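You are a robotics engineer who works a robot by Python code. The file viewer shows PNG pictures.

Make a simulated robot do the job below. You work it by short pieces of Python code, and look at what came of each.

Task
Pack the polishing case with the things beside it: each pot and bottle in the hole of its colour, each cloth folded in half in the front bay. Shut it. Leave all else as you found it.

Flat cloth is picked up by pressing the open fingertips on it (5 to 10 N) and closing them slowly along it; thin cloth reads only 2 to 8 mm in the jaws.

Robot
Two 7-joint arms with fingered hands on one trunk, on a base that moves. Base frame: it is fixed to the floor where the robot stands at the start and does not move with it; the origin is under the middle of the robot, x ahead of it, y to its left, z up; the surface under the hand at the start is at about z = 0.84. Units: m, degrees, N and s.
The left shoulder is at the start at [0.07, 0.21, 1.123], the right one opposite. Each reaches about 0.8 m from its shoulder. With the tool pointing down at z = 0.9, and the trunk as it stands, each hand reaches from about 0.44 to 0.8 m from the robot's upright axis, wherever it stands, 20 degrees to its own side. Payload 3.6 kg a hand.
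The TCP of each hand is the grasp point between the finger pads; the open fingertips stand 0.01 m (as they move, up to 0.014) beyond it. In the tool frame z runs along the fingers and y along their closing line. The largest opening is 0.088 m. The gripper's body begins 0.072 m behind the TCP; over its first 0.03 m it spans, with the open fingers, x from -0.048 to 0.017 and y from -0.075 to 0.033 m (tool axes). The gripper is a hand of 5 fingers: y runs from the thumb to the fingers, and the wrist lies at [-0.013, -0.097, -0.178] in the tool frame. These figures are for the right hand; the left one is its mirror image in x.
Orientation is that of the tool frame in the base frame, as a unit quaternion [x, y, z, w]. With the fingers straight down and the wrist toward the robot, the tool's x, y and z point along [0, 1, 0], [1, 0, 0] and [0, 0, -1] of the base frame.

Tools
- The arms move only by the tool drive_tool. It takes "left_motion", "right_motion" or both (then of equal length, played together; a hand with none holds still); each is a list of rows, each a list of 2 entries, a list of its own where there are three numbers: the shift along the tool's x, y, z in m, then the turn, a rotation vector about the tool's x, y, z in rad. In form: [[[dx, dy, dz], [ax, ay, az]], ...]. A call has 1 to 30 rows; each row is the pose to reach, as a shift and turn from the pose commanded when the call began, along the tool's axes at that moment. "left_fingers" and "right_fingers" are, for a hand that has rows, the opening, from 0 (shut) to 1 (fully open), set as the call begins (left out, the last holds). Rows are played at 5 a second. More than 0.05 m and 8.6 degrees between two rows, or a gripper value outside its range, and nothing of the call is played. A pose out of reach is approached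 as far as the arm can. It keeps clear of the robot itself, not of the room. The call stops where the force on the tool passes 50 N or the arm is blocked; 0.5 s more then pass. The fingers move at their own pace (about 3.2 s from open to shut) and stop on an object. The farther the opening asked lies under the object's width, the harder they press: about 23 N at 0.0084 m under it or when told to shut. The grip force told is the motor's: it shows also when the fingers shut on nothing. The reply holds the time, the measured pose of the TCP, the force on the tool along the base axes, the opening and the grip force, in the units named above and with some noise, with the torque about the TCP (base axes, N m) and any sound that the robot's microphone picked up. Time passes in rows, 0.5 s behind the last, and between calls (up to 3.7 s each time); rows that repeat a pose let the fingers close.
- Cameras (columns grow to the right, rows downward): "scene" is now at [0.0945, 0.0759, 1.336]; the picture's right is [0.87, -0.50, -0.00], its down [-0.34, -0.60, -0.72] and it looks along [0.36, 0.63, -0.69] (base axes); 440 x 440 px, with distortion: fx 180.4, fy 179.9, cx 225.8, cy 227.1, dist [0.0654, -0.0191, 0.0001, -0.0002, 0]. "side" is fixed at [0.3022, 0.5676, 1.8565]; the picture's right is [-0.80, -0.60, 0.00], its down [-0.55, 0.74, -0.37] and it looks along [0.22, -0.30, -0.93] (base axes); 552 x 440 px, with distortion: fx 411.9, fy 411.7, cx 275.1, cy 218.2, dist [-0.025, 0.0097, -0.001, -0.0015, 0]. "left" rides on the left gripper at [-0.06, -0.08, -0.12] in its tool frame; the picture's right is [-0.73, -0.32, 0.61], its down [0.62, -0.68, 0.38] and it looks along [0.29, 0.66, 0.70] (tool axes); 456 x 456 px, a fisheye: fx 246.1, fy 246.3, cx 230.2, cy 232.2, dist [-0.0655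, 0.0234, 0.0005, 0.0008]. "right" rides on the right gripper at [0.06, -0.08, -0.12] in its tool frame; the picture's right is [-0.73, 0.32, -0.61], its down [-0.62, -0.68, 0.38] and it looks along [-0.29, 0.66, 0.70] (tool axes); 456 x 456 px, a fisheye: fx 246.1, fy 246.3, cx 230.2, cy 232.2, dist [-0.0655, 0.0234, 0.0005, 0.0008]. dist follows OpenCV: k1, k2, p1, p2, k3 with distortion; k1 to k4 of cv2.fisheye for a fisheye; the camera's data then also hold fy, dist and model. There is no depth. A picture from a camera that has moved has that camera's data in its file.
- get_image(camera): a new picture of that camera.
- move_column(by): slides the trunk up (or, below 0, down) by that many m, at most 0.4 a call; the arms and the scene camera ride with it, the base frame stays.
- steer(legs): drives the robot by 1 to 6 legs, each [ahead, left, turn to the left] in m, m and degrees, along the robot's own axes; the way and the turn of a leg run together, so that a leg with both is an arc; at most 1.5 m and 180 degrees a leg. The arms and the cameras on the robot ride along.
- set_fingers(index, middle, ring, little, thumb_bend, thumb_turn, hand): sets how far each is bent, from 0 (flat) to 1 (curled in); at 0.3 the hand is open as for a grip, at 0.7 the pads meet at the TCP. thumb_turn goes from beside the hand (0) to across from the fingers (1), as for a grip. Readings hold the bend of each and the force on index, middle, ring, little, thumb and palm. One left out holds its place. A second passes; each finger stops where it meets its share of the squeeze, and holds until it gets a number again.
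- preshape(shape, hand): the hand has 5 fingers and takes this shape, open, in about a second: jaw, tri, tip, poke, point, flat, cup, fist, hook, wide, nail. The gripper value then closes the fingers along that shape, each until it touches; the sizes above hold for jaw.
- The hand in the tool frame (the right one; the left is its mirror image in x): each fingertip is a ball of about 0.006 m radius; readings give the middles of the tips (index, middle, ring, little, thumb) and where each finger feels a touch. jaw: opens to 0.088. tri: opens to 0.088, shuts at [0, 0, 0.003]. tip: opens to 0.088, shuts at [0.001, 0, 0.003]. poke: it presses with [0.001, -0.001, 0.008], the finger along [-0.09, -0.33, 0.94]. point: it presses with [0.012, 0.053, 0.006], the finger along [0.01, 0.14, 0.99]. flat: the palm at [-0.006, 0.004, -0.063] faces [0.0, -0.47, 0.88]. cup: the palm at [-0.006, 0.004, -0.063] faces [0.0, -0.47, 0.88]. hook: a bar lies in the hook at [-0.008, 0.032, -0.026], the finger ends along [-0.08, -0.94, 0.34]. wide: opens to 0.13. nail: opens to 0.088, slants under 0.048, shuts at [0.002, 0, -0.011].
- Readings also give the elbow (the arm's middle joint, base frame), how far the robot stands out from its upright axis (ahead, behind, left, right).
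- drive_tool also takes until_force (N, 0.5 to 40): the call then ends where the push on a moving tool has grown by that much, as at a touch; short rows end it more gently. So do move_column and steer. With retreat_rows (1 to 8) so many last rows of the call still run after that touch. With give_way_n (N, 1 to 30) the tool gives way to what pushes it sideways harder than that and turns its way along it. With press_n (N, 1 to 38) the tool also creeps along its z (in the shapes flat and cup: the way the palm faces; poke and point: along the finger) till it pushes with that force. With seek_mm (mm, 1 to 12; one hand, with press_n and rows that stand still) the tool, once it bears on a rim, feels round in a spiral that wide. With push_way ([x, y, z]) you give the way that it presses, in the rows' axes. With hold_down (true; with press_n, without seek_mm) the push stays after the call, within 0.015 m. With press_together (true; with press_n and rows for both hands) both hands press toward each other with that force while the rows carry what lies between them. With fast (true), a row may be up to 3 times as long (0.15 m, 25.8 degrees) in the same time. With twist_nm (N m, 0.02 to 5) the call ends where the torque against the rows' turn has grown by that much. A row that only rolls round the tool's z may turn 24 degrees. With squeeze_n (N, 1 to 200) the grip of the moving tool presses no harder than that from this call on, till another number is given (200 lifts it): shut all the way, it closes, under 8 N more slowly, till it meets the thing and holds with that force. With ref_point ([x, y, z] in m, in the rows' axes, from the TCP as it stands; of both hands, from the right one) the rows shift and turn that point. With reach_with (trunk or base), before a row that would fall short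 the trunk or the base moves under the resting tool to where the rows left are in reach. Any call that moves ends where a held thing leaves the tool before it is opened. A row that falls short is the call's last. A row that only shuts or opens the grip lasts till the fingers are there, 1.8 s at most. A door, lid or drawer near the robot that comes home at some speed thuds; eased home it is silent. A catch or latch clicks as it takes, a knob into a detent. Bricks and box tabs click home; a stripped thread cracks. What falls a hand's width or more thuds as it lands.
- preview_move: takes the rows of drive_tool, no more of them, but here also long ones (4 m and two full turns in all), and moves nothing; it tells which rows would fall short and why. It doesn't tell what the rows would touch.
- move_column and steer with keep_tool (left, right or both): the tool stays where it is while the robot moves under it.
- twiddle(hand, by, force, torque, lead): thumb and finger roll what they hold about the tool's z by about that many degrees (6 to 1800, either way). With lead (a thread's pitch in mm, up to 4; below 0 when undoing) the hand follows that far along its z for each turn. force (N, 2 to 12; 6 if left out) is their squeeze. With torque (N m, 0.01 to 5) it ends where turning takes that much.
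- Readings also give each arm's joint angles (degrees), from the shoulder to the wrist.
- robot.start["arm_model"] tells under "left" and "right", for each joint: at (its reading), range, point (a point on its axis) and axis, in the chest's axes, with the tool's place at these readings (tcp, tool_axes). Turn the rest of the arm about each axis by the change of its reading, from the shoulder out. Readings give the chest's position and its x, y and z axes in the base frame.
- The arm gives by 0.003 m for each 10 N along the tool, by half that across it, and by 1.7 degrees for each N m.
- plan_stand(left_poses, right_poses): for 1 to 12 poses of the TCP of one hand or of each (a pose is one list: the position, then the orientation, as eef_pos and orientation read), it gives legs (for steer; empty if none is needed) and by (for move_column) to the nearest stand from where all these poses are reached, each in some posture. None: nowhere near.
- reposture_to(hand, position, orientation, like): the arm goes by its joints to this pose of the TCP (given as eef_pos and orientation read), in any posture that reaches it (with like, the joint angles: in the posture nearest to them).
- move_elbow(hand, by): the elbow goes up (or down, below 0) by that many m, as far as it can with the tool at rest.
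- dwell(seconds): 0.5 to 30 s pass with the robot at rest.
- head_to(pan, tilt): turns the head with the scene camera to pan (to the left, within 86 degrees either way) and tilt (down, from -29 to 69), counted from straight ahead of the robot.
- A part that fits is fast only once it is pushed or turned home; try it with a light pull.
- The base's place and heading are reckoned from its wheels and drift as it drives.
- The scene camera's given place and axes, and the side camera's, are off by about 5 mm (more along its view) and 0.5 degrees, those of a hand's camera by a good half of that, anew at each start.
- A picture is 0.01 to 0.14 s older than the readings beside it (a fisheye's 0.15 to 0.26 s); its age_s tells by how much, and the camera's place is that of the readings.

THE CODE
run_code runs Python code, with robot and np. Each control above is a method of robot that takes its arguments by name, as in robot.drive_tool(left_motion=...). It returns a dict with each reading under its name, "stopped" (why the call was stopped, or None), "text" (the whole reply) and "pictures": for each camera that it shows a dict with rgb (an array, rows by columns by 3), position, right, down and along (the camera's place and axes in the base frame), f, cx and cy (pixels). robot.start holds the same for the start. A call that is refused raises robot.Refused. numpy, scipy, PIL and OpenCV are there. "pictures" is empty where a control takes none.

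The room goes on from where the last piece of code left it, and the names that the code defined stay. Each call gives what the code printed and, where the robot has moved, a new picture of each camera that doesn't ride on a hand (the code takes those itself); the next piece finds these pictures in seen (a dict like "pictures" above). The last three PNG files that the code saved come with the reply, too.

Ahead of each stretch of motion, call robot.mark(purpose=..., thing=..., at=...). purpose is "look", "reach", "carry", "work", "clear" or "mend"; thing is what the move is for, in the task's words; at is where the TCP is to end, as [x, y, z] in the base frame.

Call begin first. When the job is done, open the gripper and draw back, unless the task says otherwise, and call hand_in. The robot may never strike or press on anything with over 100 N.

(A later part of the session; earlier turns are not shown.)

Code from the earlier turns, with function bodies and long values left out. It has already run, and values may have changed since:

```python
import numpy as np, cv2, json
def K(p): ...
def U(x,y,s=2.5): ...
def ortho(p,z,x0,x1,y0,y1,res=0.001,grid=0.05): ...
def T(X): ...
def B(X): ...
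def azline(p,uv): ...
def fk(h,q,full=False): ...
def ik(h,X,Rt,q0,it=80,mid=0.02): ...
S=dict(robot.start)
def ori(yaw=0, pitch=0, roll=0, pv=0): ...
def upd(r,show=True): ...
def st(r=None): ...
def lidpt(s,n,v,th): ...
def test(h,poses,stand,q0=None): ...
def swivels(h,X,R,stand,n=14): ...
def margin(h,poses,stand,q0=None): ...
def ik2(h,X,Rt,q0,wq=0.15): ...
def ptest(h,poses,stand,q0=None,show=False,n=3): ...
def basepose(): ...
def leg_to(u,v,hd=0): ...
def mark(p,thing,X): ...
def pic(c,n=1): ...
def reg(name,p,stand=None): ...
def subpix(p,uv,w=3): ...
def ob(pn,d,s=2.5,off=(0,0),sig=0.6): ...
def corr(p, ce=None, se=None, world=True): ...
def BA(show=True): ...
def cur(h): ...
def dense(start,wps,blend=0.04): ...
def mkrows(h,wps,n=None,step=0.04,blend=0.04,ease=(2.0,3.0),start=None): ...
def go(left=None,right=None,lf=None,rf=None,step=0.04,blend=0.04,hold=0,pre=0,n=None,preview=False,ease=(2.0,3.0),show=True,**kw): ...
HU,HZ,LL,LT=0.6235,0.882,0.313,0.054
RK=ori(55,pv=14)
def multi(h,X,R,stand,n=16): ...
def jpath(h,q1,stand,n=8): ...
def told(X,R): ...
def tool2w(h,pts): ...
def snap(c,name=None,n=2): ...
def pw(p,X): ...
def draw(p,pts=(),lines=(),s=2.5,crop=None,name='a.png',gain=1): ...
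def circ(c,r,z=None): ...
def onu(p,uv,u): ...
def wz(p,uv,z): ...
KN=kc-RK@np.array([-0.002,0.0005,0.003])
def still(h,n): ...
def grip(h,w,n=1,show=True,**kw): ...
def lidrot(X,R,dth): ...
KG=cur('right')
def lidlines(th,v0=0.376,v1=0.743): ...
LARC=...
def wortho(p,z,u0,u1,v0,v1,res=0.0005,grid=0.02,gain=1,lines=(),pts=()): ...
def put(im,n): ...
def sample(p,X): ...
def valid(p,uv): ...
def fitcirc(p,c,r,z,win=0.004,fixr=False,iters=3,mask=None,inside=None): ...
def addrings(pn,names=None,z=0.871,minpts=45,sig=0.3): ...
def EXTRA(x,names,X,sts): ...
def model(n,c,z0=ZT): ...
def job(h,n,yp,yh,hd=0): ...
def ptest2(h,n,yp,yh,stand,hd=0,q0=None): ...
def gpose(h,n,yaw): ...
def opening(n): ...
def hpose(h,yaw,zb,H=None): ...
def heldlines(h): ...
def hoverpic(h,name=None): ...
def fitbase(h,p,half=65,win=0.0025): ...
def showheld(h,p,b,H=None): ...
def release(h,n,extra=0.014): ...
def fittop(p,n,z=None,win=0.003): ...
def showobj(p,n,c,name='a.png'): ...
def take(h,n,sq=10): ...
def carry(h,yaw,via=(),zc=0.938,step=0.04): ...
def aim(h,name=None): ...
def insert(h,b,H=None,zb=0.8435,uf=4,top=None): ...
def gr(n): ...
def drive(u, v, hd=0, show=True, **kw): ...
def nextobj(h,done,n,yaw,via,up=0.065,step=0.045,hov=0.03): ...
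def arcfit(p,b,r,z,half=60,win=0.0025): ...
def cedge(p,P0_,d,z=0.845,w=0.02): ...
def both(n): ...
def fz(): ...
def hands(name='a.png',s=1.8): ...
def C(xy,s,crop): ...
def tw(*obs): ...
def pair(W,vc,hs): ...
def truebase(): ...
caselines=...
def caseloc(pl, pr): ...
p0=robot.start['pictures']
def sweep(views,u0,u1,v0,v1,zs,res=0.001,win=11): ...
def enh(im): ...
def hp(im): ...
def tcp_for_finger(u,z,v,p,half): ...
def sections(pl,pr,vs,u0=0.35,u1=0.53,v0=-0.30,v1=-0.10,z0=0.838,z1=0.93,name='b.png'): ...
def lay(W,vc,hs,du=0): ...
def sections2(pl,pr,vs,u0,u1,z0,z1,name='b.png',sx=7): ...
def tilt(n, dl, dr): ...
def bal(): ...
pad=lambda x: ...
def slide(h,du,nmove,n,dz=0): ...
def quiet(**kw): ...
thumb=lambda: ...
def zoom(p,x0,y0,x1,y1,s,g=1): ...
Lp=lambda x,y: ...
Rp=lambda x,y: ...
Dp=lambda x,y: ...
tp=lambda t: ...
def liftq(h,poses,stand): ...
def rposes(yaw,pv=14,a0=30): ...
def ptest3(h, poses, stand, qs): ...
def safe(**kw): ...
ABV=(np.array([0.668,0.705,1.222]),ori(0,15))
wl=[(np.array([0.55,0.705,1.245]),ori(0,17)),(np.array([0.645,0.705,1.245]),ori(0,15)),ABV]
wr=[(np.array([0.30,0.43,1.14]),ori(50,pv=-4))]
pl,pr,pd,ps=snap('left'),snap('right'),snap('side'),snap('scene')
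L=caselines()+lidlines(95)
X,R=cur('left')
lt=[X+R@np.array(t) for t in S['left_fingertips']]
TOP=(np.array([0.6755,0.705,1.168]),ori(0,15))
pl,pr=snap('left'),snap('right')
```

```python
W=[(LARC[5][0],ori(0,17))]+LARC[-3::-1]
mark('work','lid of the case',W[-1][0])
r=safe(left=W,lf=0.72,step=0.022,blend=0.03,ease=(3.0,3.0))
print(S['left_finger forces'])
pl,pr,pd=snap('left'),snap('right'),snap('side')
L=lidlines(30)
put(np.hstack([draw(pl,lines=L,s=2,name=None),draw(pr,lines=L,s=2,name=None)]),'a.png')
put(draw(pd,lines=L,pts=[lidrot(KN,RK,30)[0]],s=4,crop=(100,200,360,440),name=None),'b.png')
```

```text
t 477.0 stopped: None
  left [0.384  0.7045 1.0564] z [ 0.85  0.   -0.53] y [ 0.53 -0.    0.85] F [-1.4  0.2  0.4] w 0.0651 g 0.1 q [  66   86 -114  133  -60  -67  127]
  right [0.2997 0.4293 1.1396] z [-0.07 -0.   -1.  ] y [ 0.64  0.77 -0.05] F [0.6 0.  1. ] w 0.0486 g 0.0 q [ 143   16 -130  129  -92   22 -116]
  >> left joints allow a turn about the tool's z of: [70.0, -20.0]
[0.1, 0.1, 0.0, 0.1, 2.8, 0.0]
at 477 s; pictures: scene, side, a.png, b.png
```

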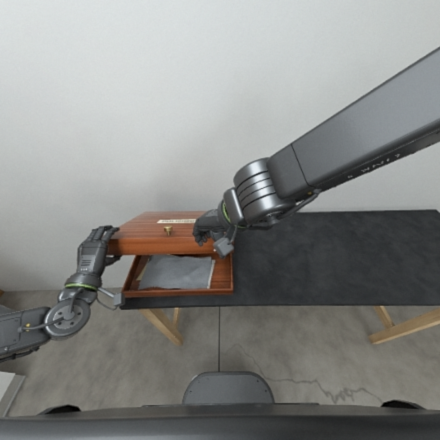

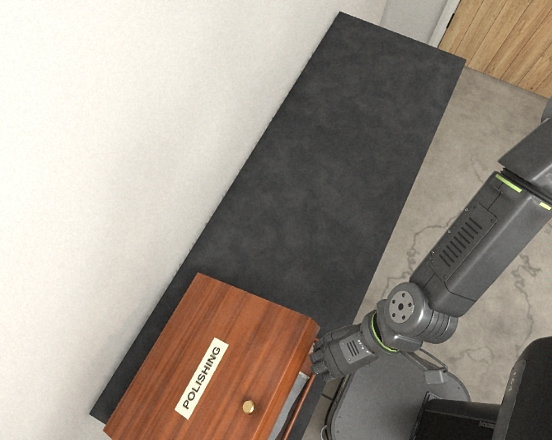

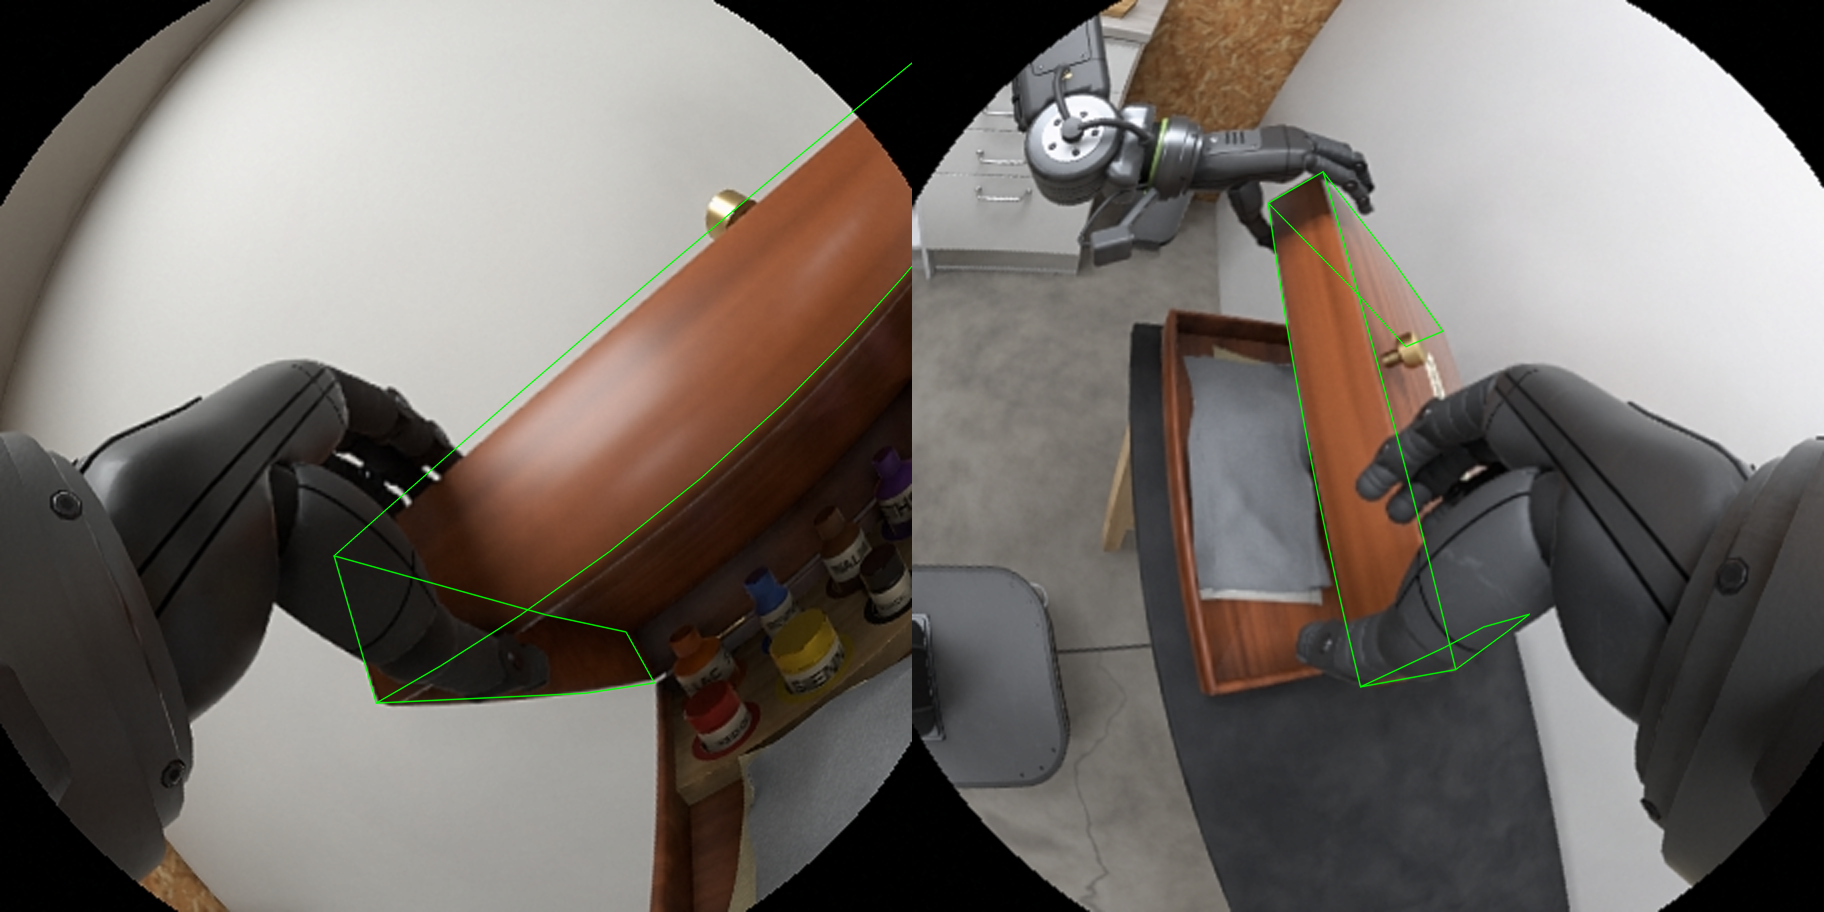

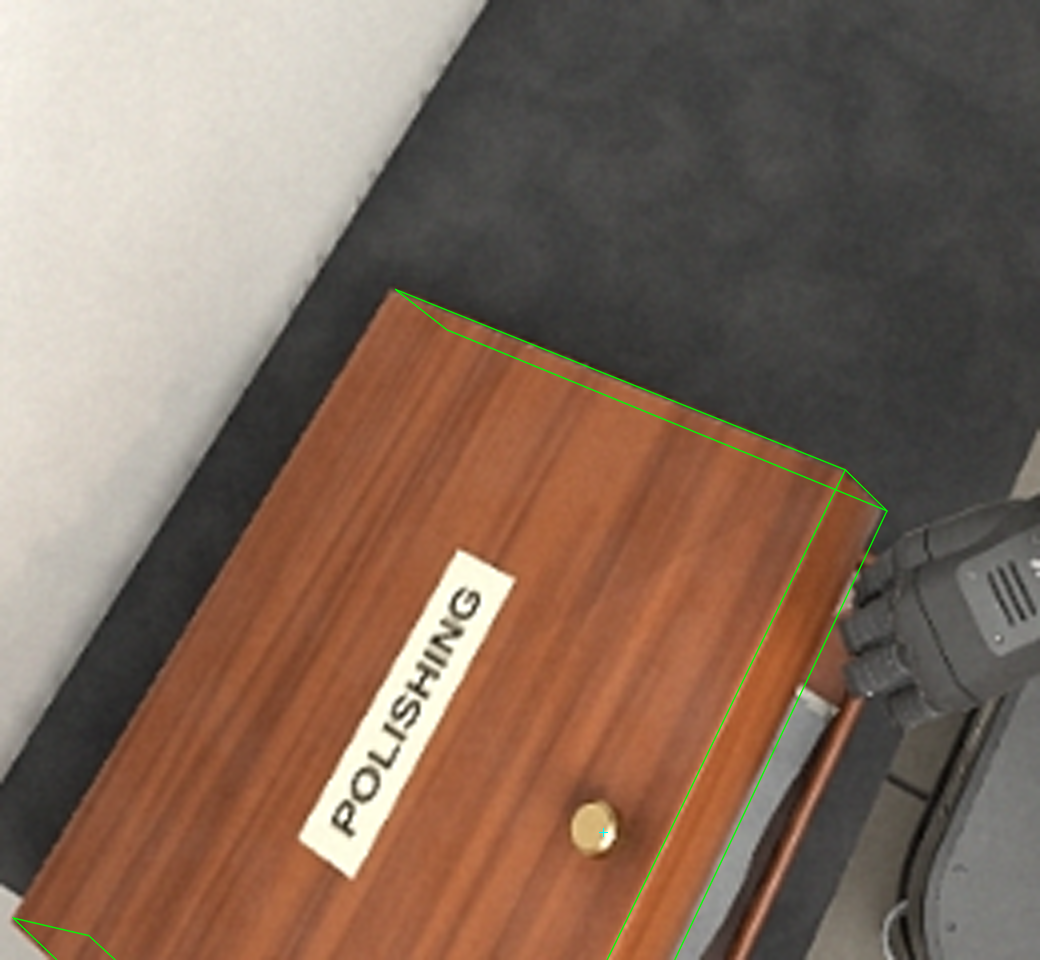

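```python
def knoblines(th,v=0.5595,s=0.2915,r=0.012):
    t=np.linspace(0,2*np.pi,30)
    return [np.array([lidpt(s+r*np.cos(a),n,v+r*np.sin(a),th) for a in t]) for n in(0.066,0.077)]
ims=[]
for p in(pl,pr,pd):
    c=pw(p,lidpt(0.2915,0.071,0.5595,29.3)).ravel().astype(int)
    crop=(c[0]-25,c[1]-25,c[0]+25,c[1]+25)
    ims.append(np.vstack([draw(p,s=10,crop=crop,name=None),draw(p,lines=knoblines(29.3),s=10,crop=crop,name=None)]))
put(np.hstack(ims),'a.png')
```

```text
at 477 s; pictures: a.png
```

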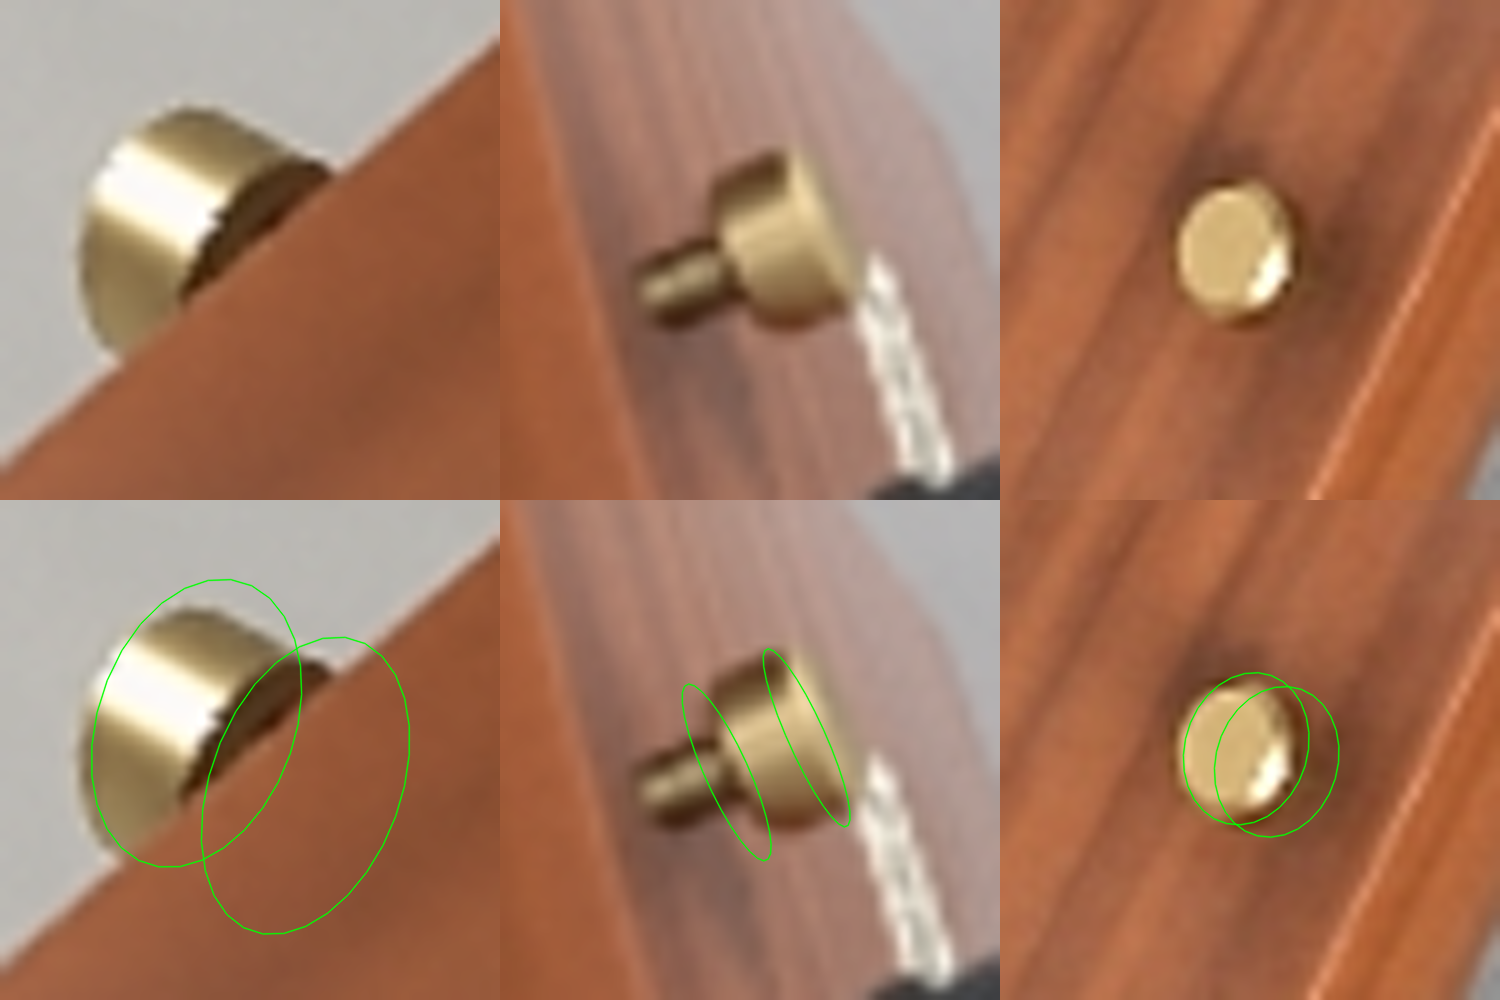

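```python
obs=[]
for p,xy in((pl,(222,250)),(pr,(283,240)),(pd,(242,252))):
    c=pw(p,lidpt(0.2915,0.071,0.5595,29.3)).ravel().astype(int); obs.append((p,C(xy,10,np.array([c[0]-25,c[1]-25]))))
Kc,e=tw(*obs); print(Kc,e,tw(*obs[:2]),lidpt(0.2915,0.0715,0.5595,29.3))
A0=29.3
dK=Kc-lidpt(0.2915,0.0715,0.5595,A0); print(dK)
RK2=ori(50,pv=14)
G0=lidrot(KG[0],RK2,A0); G0=(G0[0]+dK,G0[1]); print(G0[0],G0[1][:,2])
PRE=(G0[0]-G0[1][:,2]*0.035,G0[1])
wr=[(G0[0]-G0[1][:,2]*0.07+[-0.02,-0.02,0],G0[1]),PRE]
print(quiet(right=wr+[G0]+[lidrot(*G0,-a) for a in(10,20,29.3)],n=30,blend=0.005))
mark('reach','knob of the lid',PRE[0])
r=safe(right=wr,step=0.035,blend=0.03)
pr=snap('right'); pl=snap('left')
X,R=cur('right'); rt=[X+R@np.array(t)+R[:,2]*0.035 for t in S['right_fingertips']]
put(np.hstack([draw(pr,pts=[Kc]+rt,s=4,crop=(150,170,370,390),name=None),draw(pl,pts=[Kc]+rt,s=4,crop=(236,0,456,220),name=None)]),'a.png')
```

```text
[0.4065 0.5605 1.089 ] [0.0005, 0.0006, 0.0007] (array([0.4056, 0.5605, 1.0891]), [0.0, 0.0]) [0.4043 0.5595 1.087 ]
[0.0022 0.001  0.002 ]
[0.403  0.5615 1.089 ] [-0.2639 -0.     -0.9646]
every row is in reach
t 479.0 stopped: None
  left [0.3842 0.7046 1.0563] z [ 0.85  0.   -0.53] y [ 0.53 -0.    0.85] F [-1.2 -0.1  0.3] w 0.0645 g 0.1 q [  66   86 -114  134  -60  -67  127]
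  right [0.4123 0.5617 1.1229] z [-0.26  0.   -0.96] y [ 0.62  0.77 -0.17] F [ 0.2 -0.6  0.1] w 0.0486 g 0.0 q [ 112   -1 -112   77  -63   46 -156]
  >> right joints allow a turn about the tool's z of: [50.0, -10.0]
at 479 s; pictures: scene, side, a.png
```

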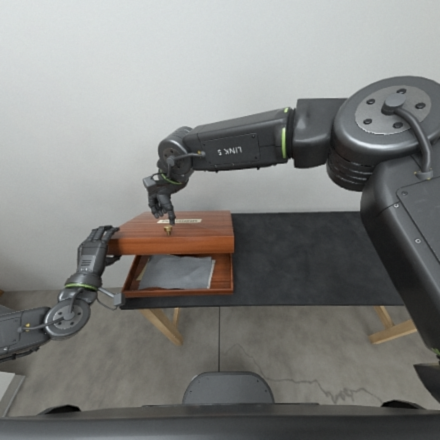

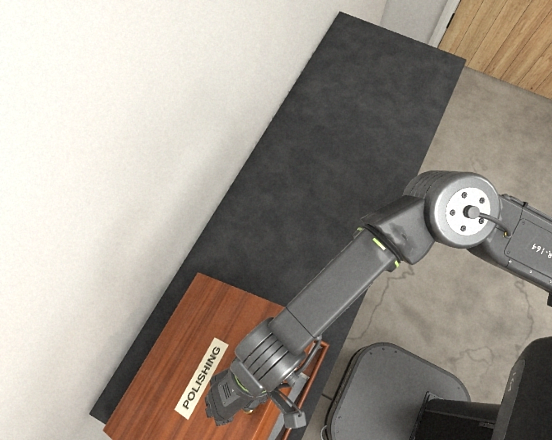

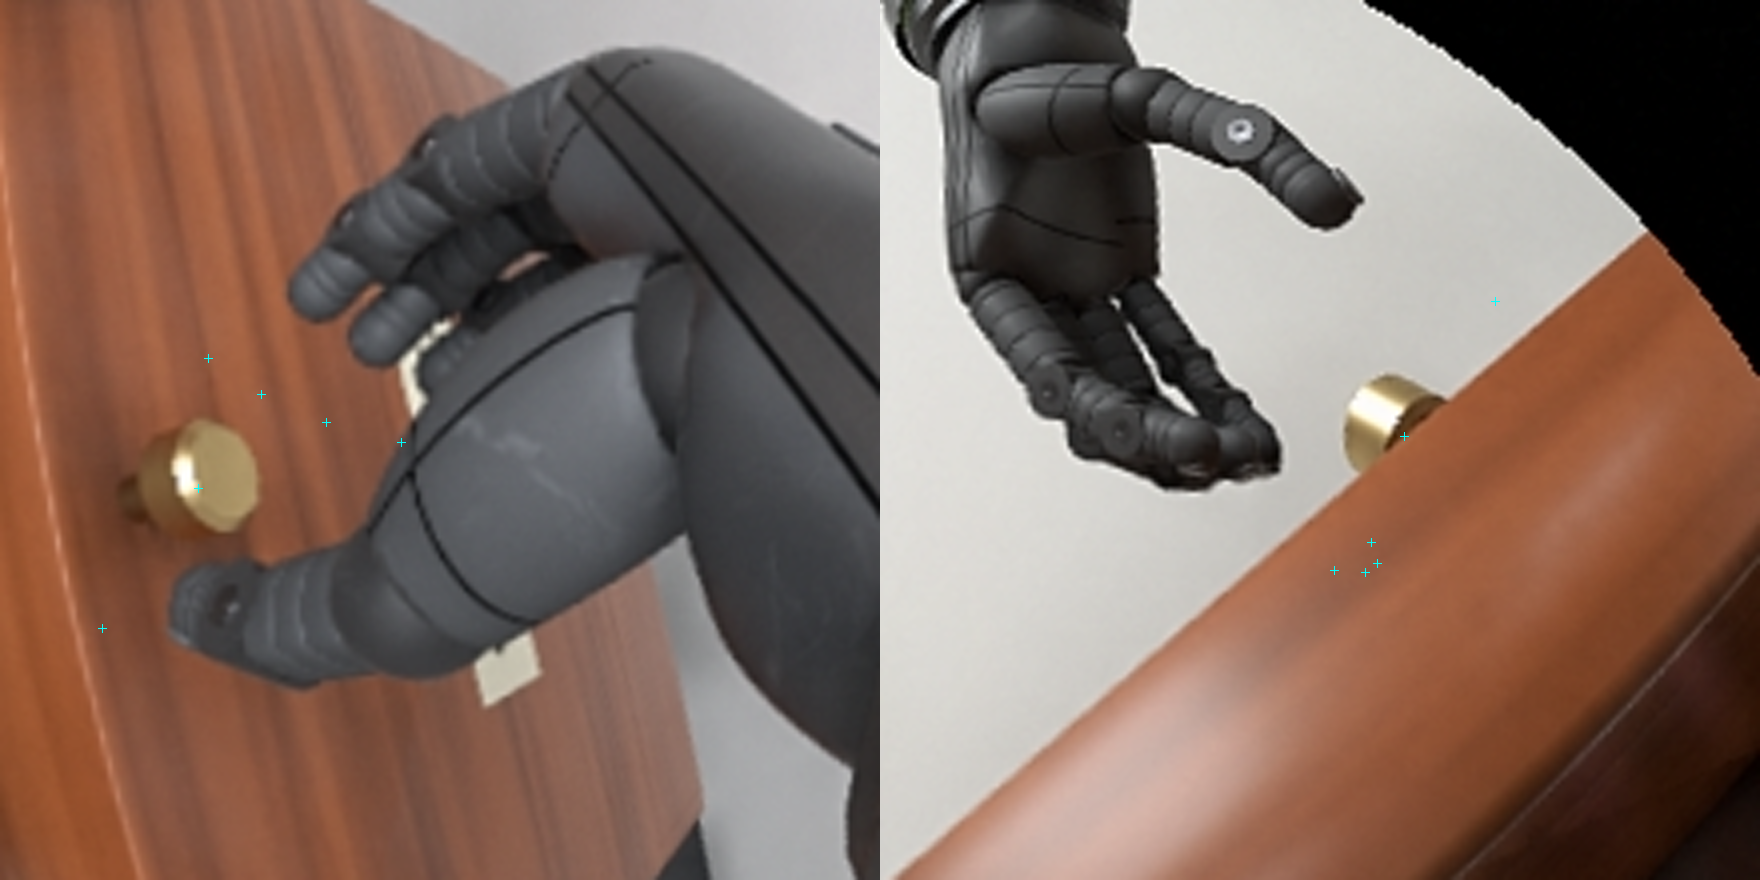

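```python
G1=(G0[0]-G0[1][:,2]*0.0007,G0[1])
mark('reach','knob of the lid',G1[0])
r=safe(right=[G1],rf=0.48,step=0.012,until_force=4)
r=grip('right',0.0,n=2,squeeze_n=20)
print(S['right_finger forces'],S['left_finger forces'],S['right_fingertips'])
pr=snap('right'); pl=snap('left')
put(np.hstack([draw(pr,s=4,crop=(150,170,370,390),name=None),draw(pl,s=4,crop=(236,0,456,220),name=None)]),'a.png')
```

```text
t 481.3 stopped: None
  left [0.3842 0.7047 1.0562] z [ 0.85  0.   -0.53] y [ 0.53 -0.    0.85] F [-1.1  0.2  0.1] w 0.0642 g 0.2 q [  66   86 -114  133  -60  -67  127]
  right [0.4033 0.561  1.0898] z [-0.26  0.   -0.96] y [ 0.62  0.77 -0.17] F [0.7 0.8 0.7] w 0.0417 g 0.1 q [ 109   -1 -113   80  -68   42 -152]
  >> right joints allow a turn about the tool's z of: [50.0, -10.0]
t 483.2 stopped: None
  left [0.3845 0.7047 1.0561] z [ 0.85  0.   -0.53] y [0.53 0.   0.85] F [-0.8 -0.2 -0.1] w 0.0618 g 0.0 q [  66   86 -114  133  -60  -67  127]
  right [0.4036 0.5613 1.0898] z [-0.26  0.   -0.96] y [ 0.62  0.77 -0.17] F [0.6 1.8 1.1] w 0.0132 g 13.5 q [ 109   -1 -113   80  -68   42 -152]
  >> right joints allow a turn about the tool's z of: [50.0, -10.0]
[7.1, 4.9, 0.0, 0.0, 10.4, 0.0] [0.1, 0.0, 0.1, 0.0, 2.9, 0.0] [[0.0065, 0.0115, 0.0042], [-0.0106, 0.0139, 0.0048], [-0.0229, 0.007, 0.0001], [-0.0366, 0.0087, -0.0093], [0.001, -0.013, 0.0025]]
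at 483 s; pictures: scene, side, a.png
```

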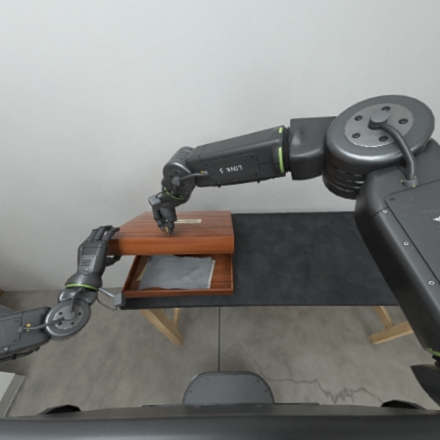

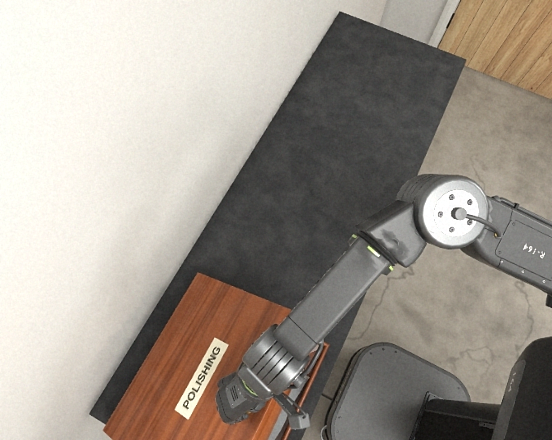

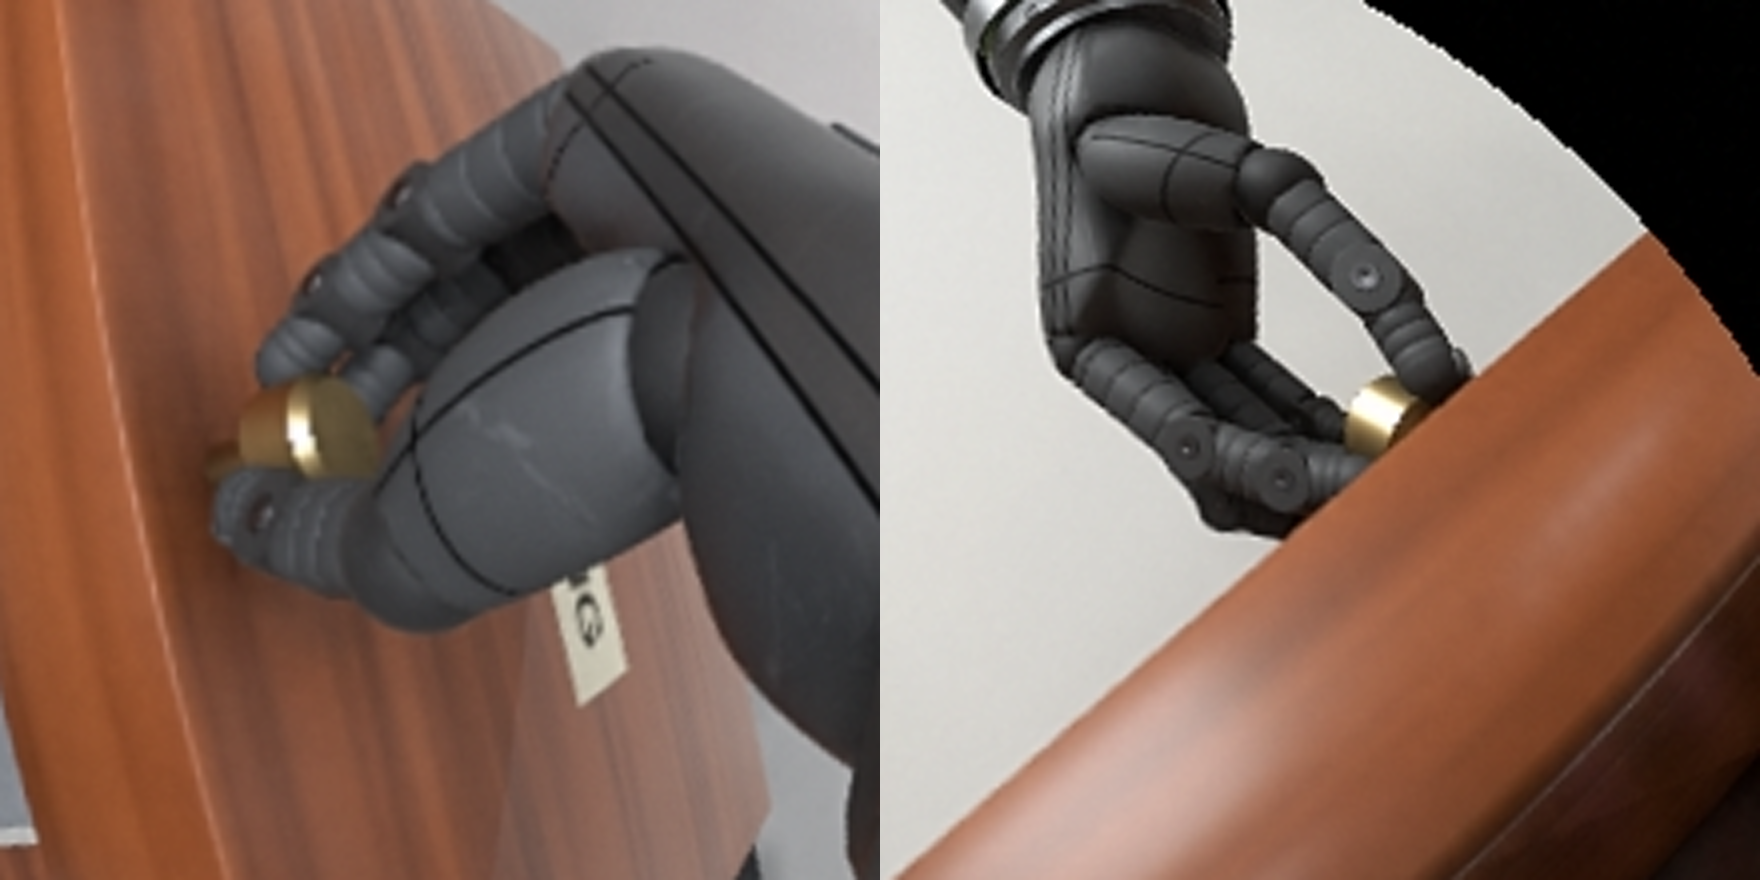

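```python
RLo=cur('left')[1]
wl=[(lidpt(0.297,0.027,0.712,29.3),RLo),(lidpt(0.300,0.026,0.815,29.3),RLo)]
mark('clear','lid of the case',wl[-1][0])
r=safe(left=wl,lf=1.0,step=0.022,blend=0.006,pre=2,ease=(4.0,2.0))
print(S['right_finger forces'],S['left_finger forces'],S['right_fingertips'])
pr=snap('right'); pl=snap('left')
put(np.hstack([draw(pl,lines=lidlines(29.3),s=2,name=None),draw(pr,s=2,name=None)]),'a.png')
```

```text
t 487.3 stopped: None
  left [0.3746 0.8148 1.0519] z [ 0.85  0.   -0.53] y [ 0.53 -0.    0.85] F [ 0.5 -0.8  1.8] w 0.0879 g 0.1 q [  70   99 -116  121  -76  -53  150]
  right [0.4018 0.5619 1.0897] z [-0.27  0.   -0.96] y [ 0.62  0.77 -0.17] F [-3.3  2.6  0.3] w 0.0117 g 19.6 q [ 109   -1 -113   80  -68   43 -152]
  >> left joints allow a turn about the tool's z of: [70.0, -60.0]
[10.4, 9.0, 0.0, 0.0, 17.0, 0.0] [0.0, 0.0, 0.0, 0.0, 0.0, 0.0] [[0.0067, 0.0111, 0.0033], [-0.0099, 0.0151, 0.0037], [-0.0229, 0.007, 0.0001], [-0.0366, 0.0087, -0.0093], [0.0013, -0.0118, 0.0024]]
at 487 s; pictures: scene, side, a.png
```

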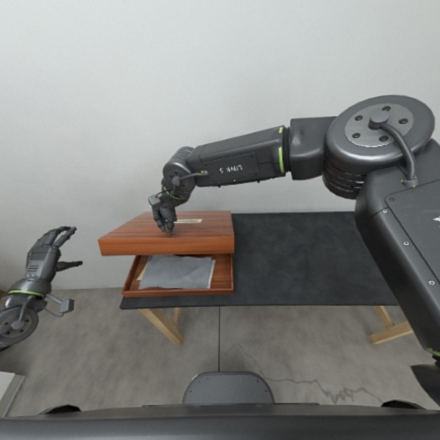

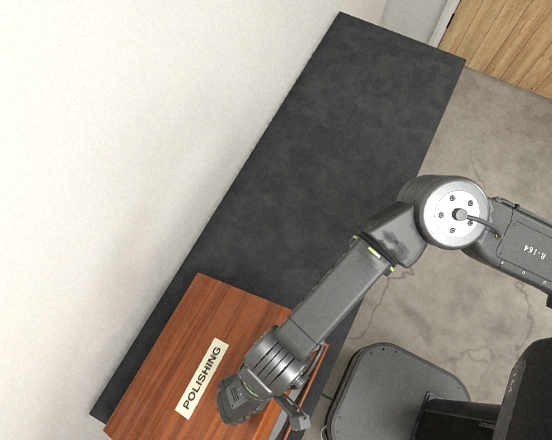

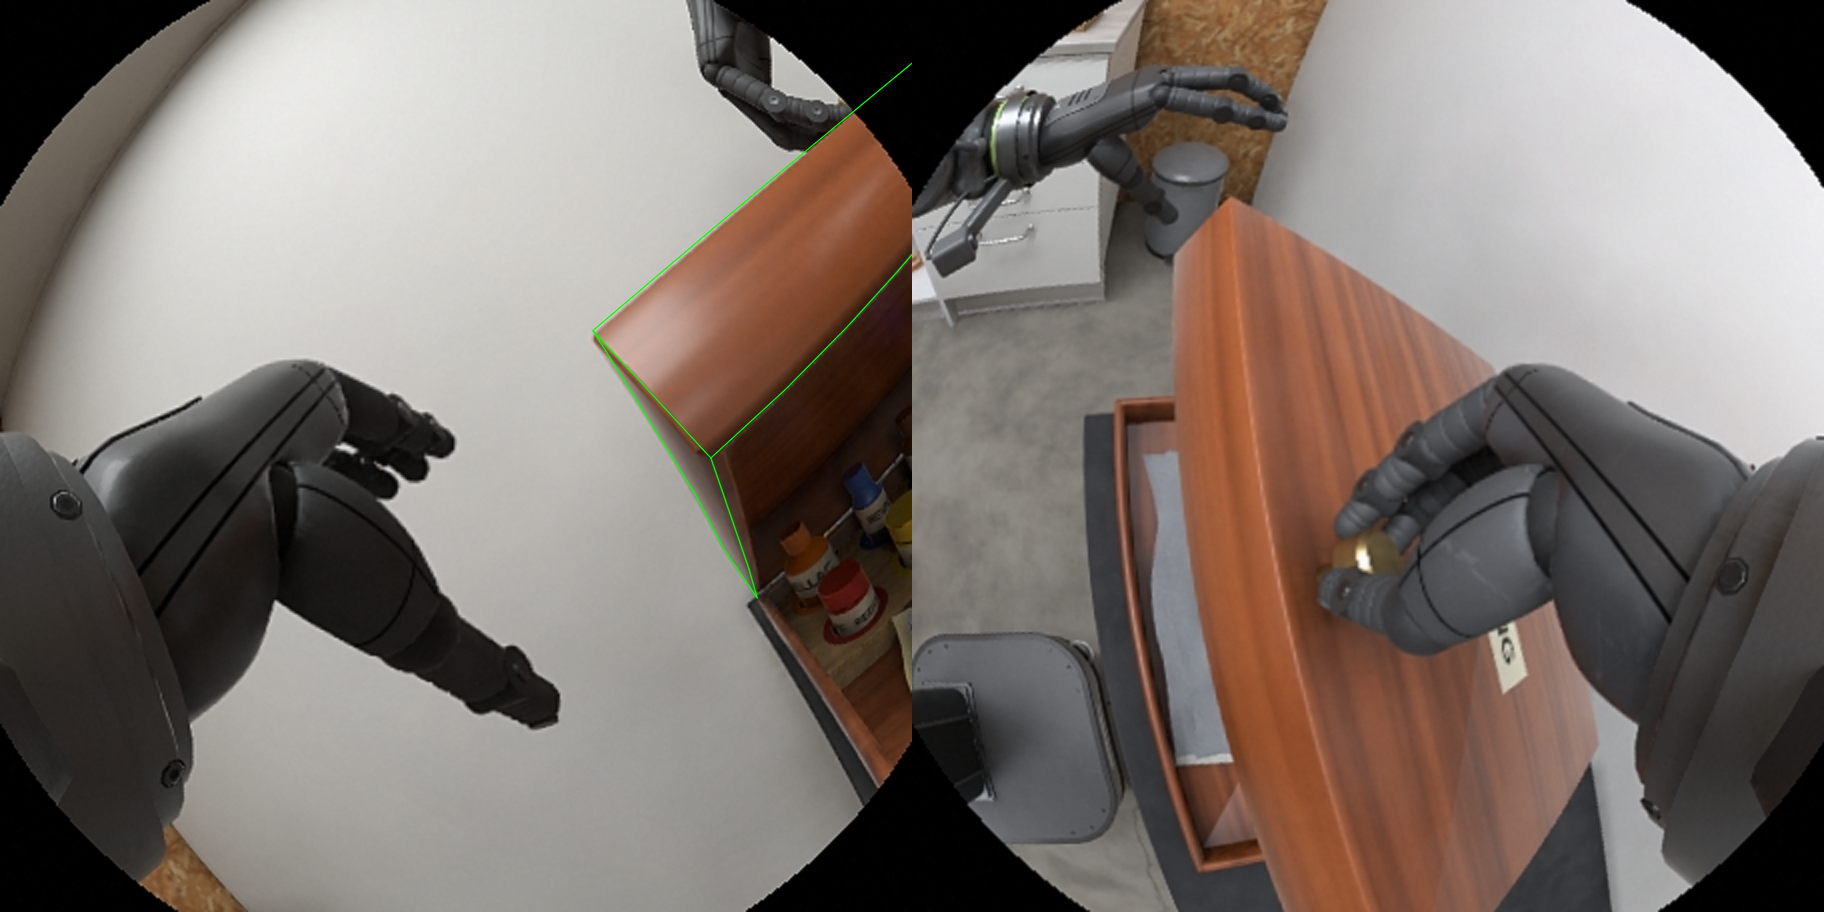

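```python
Gc=cur('right')
W=[lidrot(*Gc,-a) for a in np.linspace(3,27.3,9)]
mark('work','lid of the case',lidrot(*Gc,-29.3)[0])
r=safe(right=W,step=0.018,blend=0.005,give_way_n=8)
Gc2=cur('right')
r=safe(right=[lidrot(*Gc2,-1.5),lidrot(*Gc2,-3.2)],step=0.003,blend=0.002,ease=(0,0),until_force=6)
print(S['right_finger forces'])
pr=snap('right'); pl=snap('left'); ps=snap('scene')
put(np.hstack([draw(pl,s=2,name=None),draw(pr,s=2,name=None)]),'a.png')
put(draw(ps,s=7,crop=(100,200,260,320),name=None),'b.png')
```

```text
t 490.2 stopped: None
  left [0.376  0.8147 1.052 ] z [ 0.85  0.   -0.53] y [ 0.53 -0.    0.85] F [ 0.6 -0.6  2.2] w 0.0879 g 0.0 q [  70   99 -116  121  -75  -53  150]
  right [0.3315 0.5616 0.9641] z [ 0.2   0.   -0.98] y [0.63 0.77 0.13] F [-2.3  1.9  0.6] w 0.012 g 19.5 q [ 104  -10 -128  106 -148   49  -80]
  >> right joints allow a turn about the tool's z of: [50.0, -70.0]
t 492.5 stopped: stopped in row 7 (right hand): the force on the tool changed by as much as was asked; the commanded pose now lies on the row's line, as far along as the tool got
  left [0.3758 0.8142 1.0521] z [ 0.85  0.   -0.53] y [ 0.53 -0.    0.85] F [ 0.7 -0.4  2. ] w 0.0879 g 0.0 q [  71   99 -117  121  -76  -53  150]
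  right [0.3278 0.5616 0.952 ] z [ 0.26  0.   -0.97] y [0.62 0.77 0.16] F [-1.8 -0.2  3.6] w 0.0123 g 20.2 q [  93   -6 -122  106 -154   58  -89]
  >> right joints allow a turn about the tool's z of: [40.0, -70.0] | stopped in row 7 (right hand): the force on the tool changed by as much as was asked; the commanded pose now lies on the row's line, as far along as the tool got
[10.7, 8.1, 0.1, 0.0, 16.7, 0.1]
at 492 s; pictures: scene, side, a.png, b.png
```

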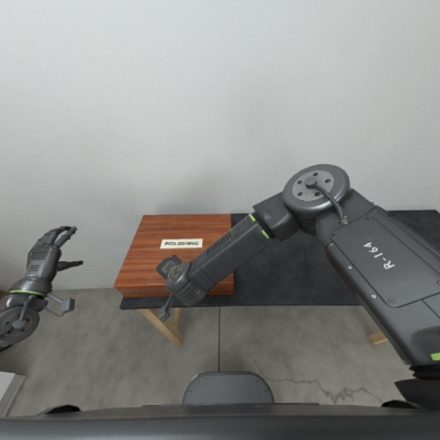

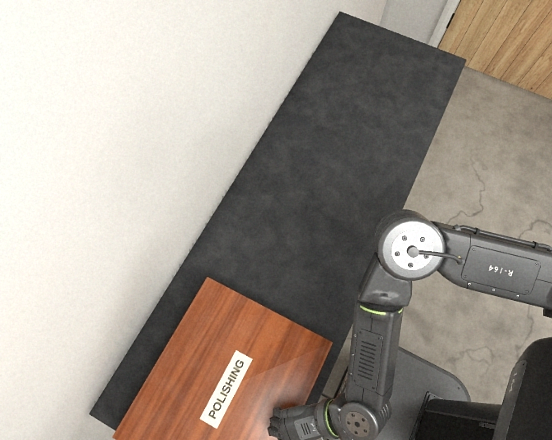

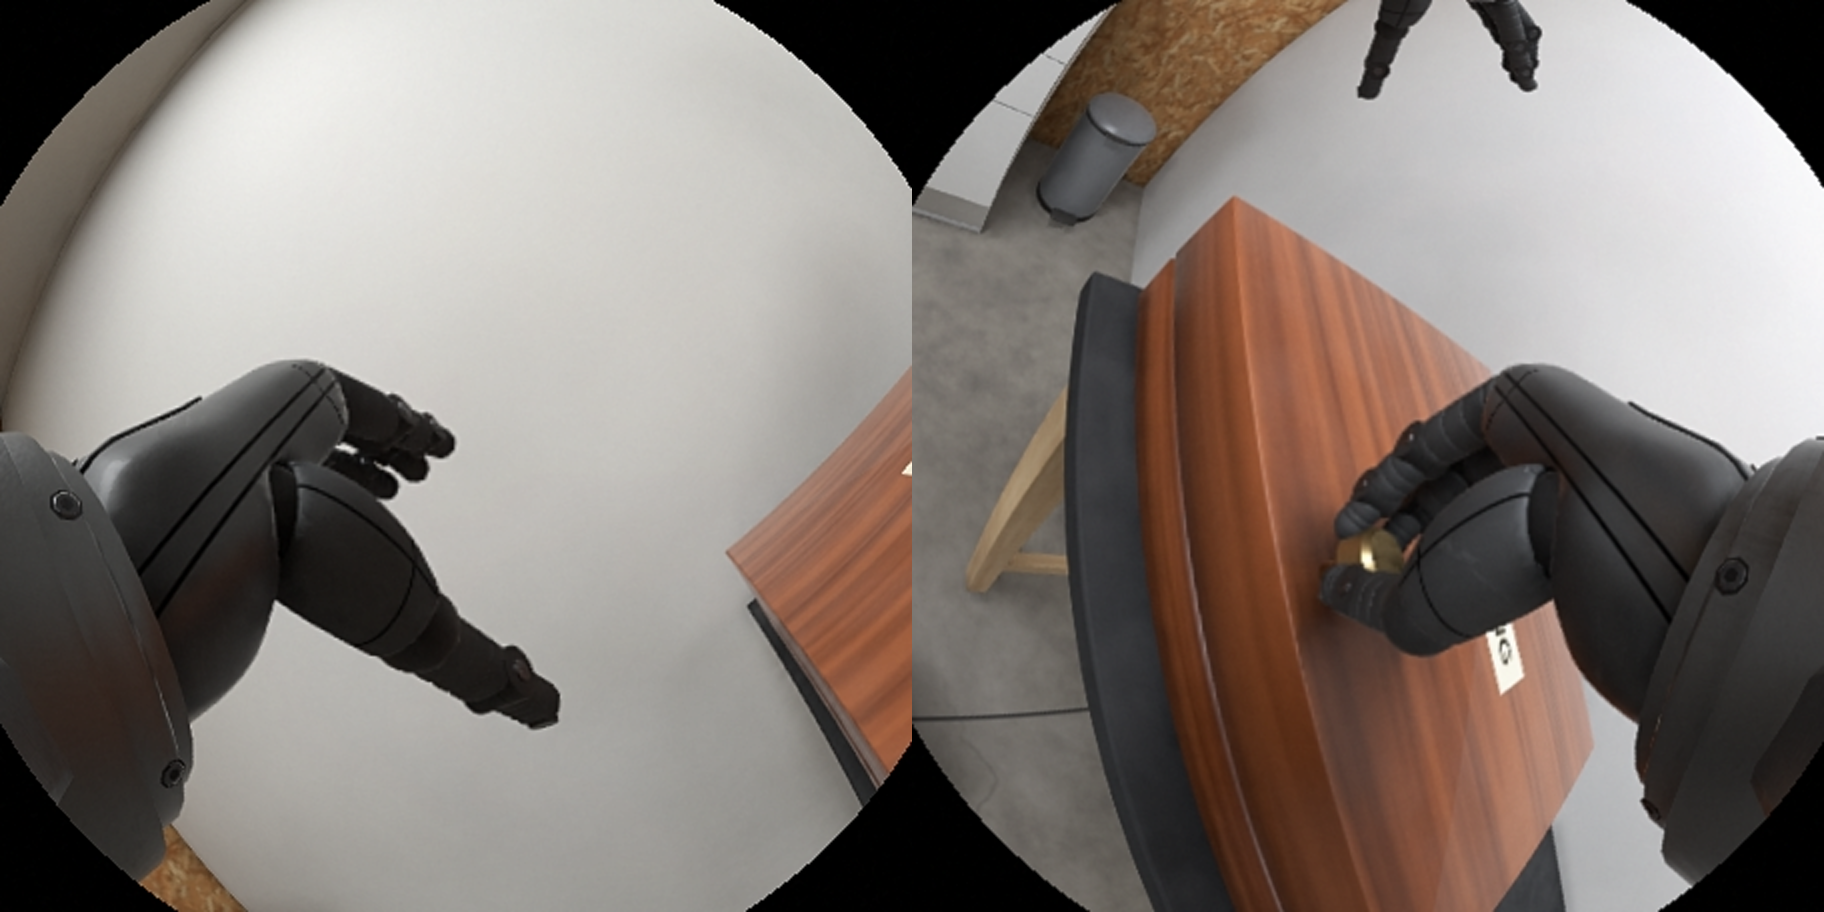

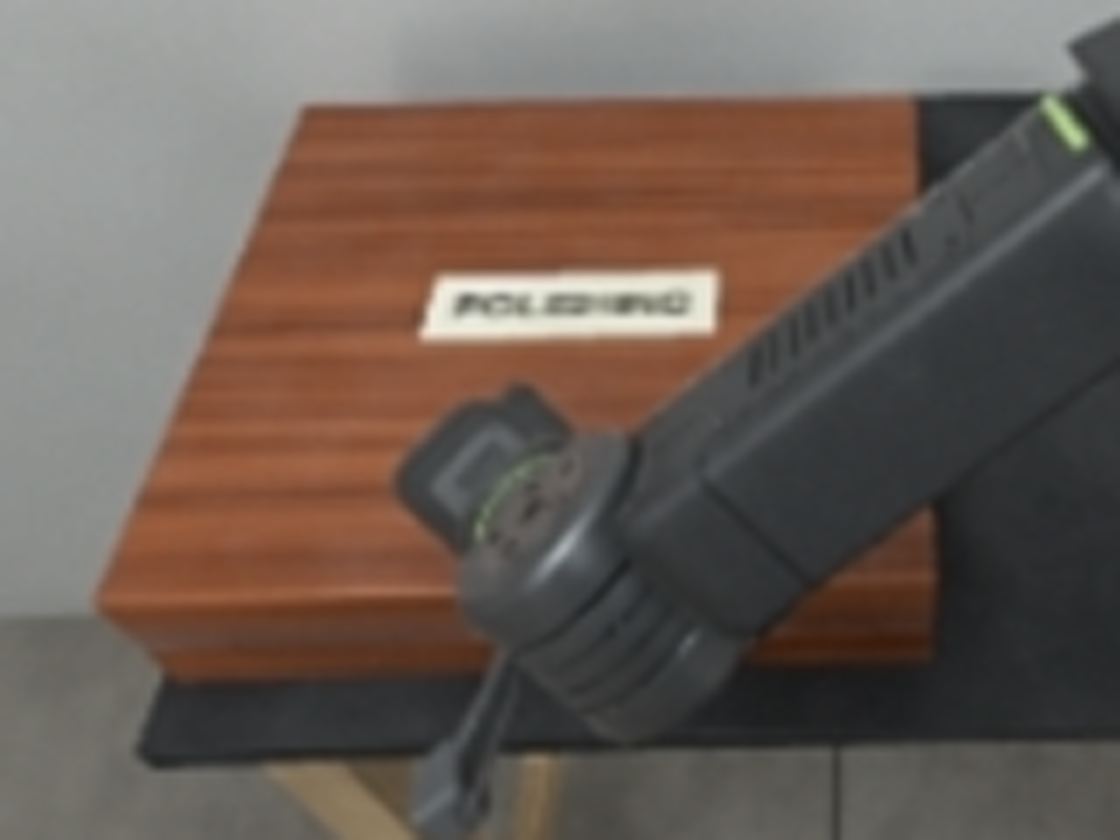

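```python
X,R=cur('right')
end=(np.array([0.25,0.40,1.08]),ori(50,pv=8))
print(quiet(right=[(X+[-0.008,0,0.05],R),end],step=0.035,blend=0.03))
mark('clear','knob of the lid',end[0])
r=grip('right',0.45,n=1,squeeze_n=200)
assert S['right_gripper_width']>0.03
r=safe(right=[(X+[-0.008,0,0.05],R),end],rf=1.0,step=0.035,blend=0.03,ease=(1.0,3.0))
pr=snap('right',n=3); ps=snap('scene',n=3); pd=snap('side',n=3)
put(np.hstack([draw(pr,s=2,name=None),draw(pr,lines=lidlines(0),s=2,name=None)]),'a.png')
put(draw(ps,s=7,crop=(100,200,260,320),name=None),'b.png')
p0=robot.start['pictures']['side']
put(np.hstack([cv2.resize(np.asarray(p0['rgb']),None,fx=1.7,fy=1.7),cv2.resize(np.asarray(pd['rgb']),None,fx=1.7,fy=1.7)]),'c.png')
```

```text
right hand would fall short: row 8, 9, 10 (row 8: joint 4 at its end (1 is at the shoulder); short by 0.003 m and 0.0 degrees; the last pose is in reach with the trunk moved by 0.1 m; with reach_with the robot looks for a place fr
t 493.9 stopped: None
  left [0.3761 0.8144 1.0521] z [ 0.85  0.   -0.53] y [ 0.53 -0.    0.85] F [ 0.7 -0.3  2.1] w 0.0879 g 0.1 q [  71   99 -117  121  -76  -53  150]
  right [0.3298 0.5607 0.9513] z [ 0.26  0.   -0.97] y [0.62 0.77 0.17] F [ 0.7 -0.4  0.5] w 0.039 g 0.1 q [  93   -6 -122  106 -154   58  -89]
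  >> right joints allow a turn about the tool's z of: [40.0, -70.0]
Traceback (most recent call last):
  File "code192", line 7, in <module>
    r=safe(right=[(X+[-0.008,0,0.05],R),end],rf=1.0,step=0.035,blend=0.03,ease=(1.0,3.0))
  File "code183", line 3, in safe
    if not t.startswith('every row'): raise RuntimeError(t)
                                      ^^^^^^^^^^^^^^^^^^^^^
RuntimeError: right hand would fall short: row 8, 9 (row 8: joint 4 at its end (1 is at the shoulder); short by 0.019 m and 0.0 degrees; the last pose is in reach with the trunk moved by 0.1 m; with reach_with the robot looks for a place from w
at 494 s; pictures: scene, side
```

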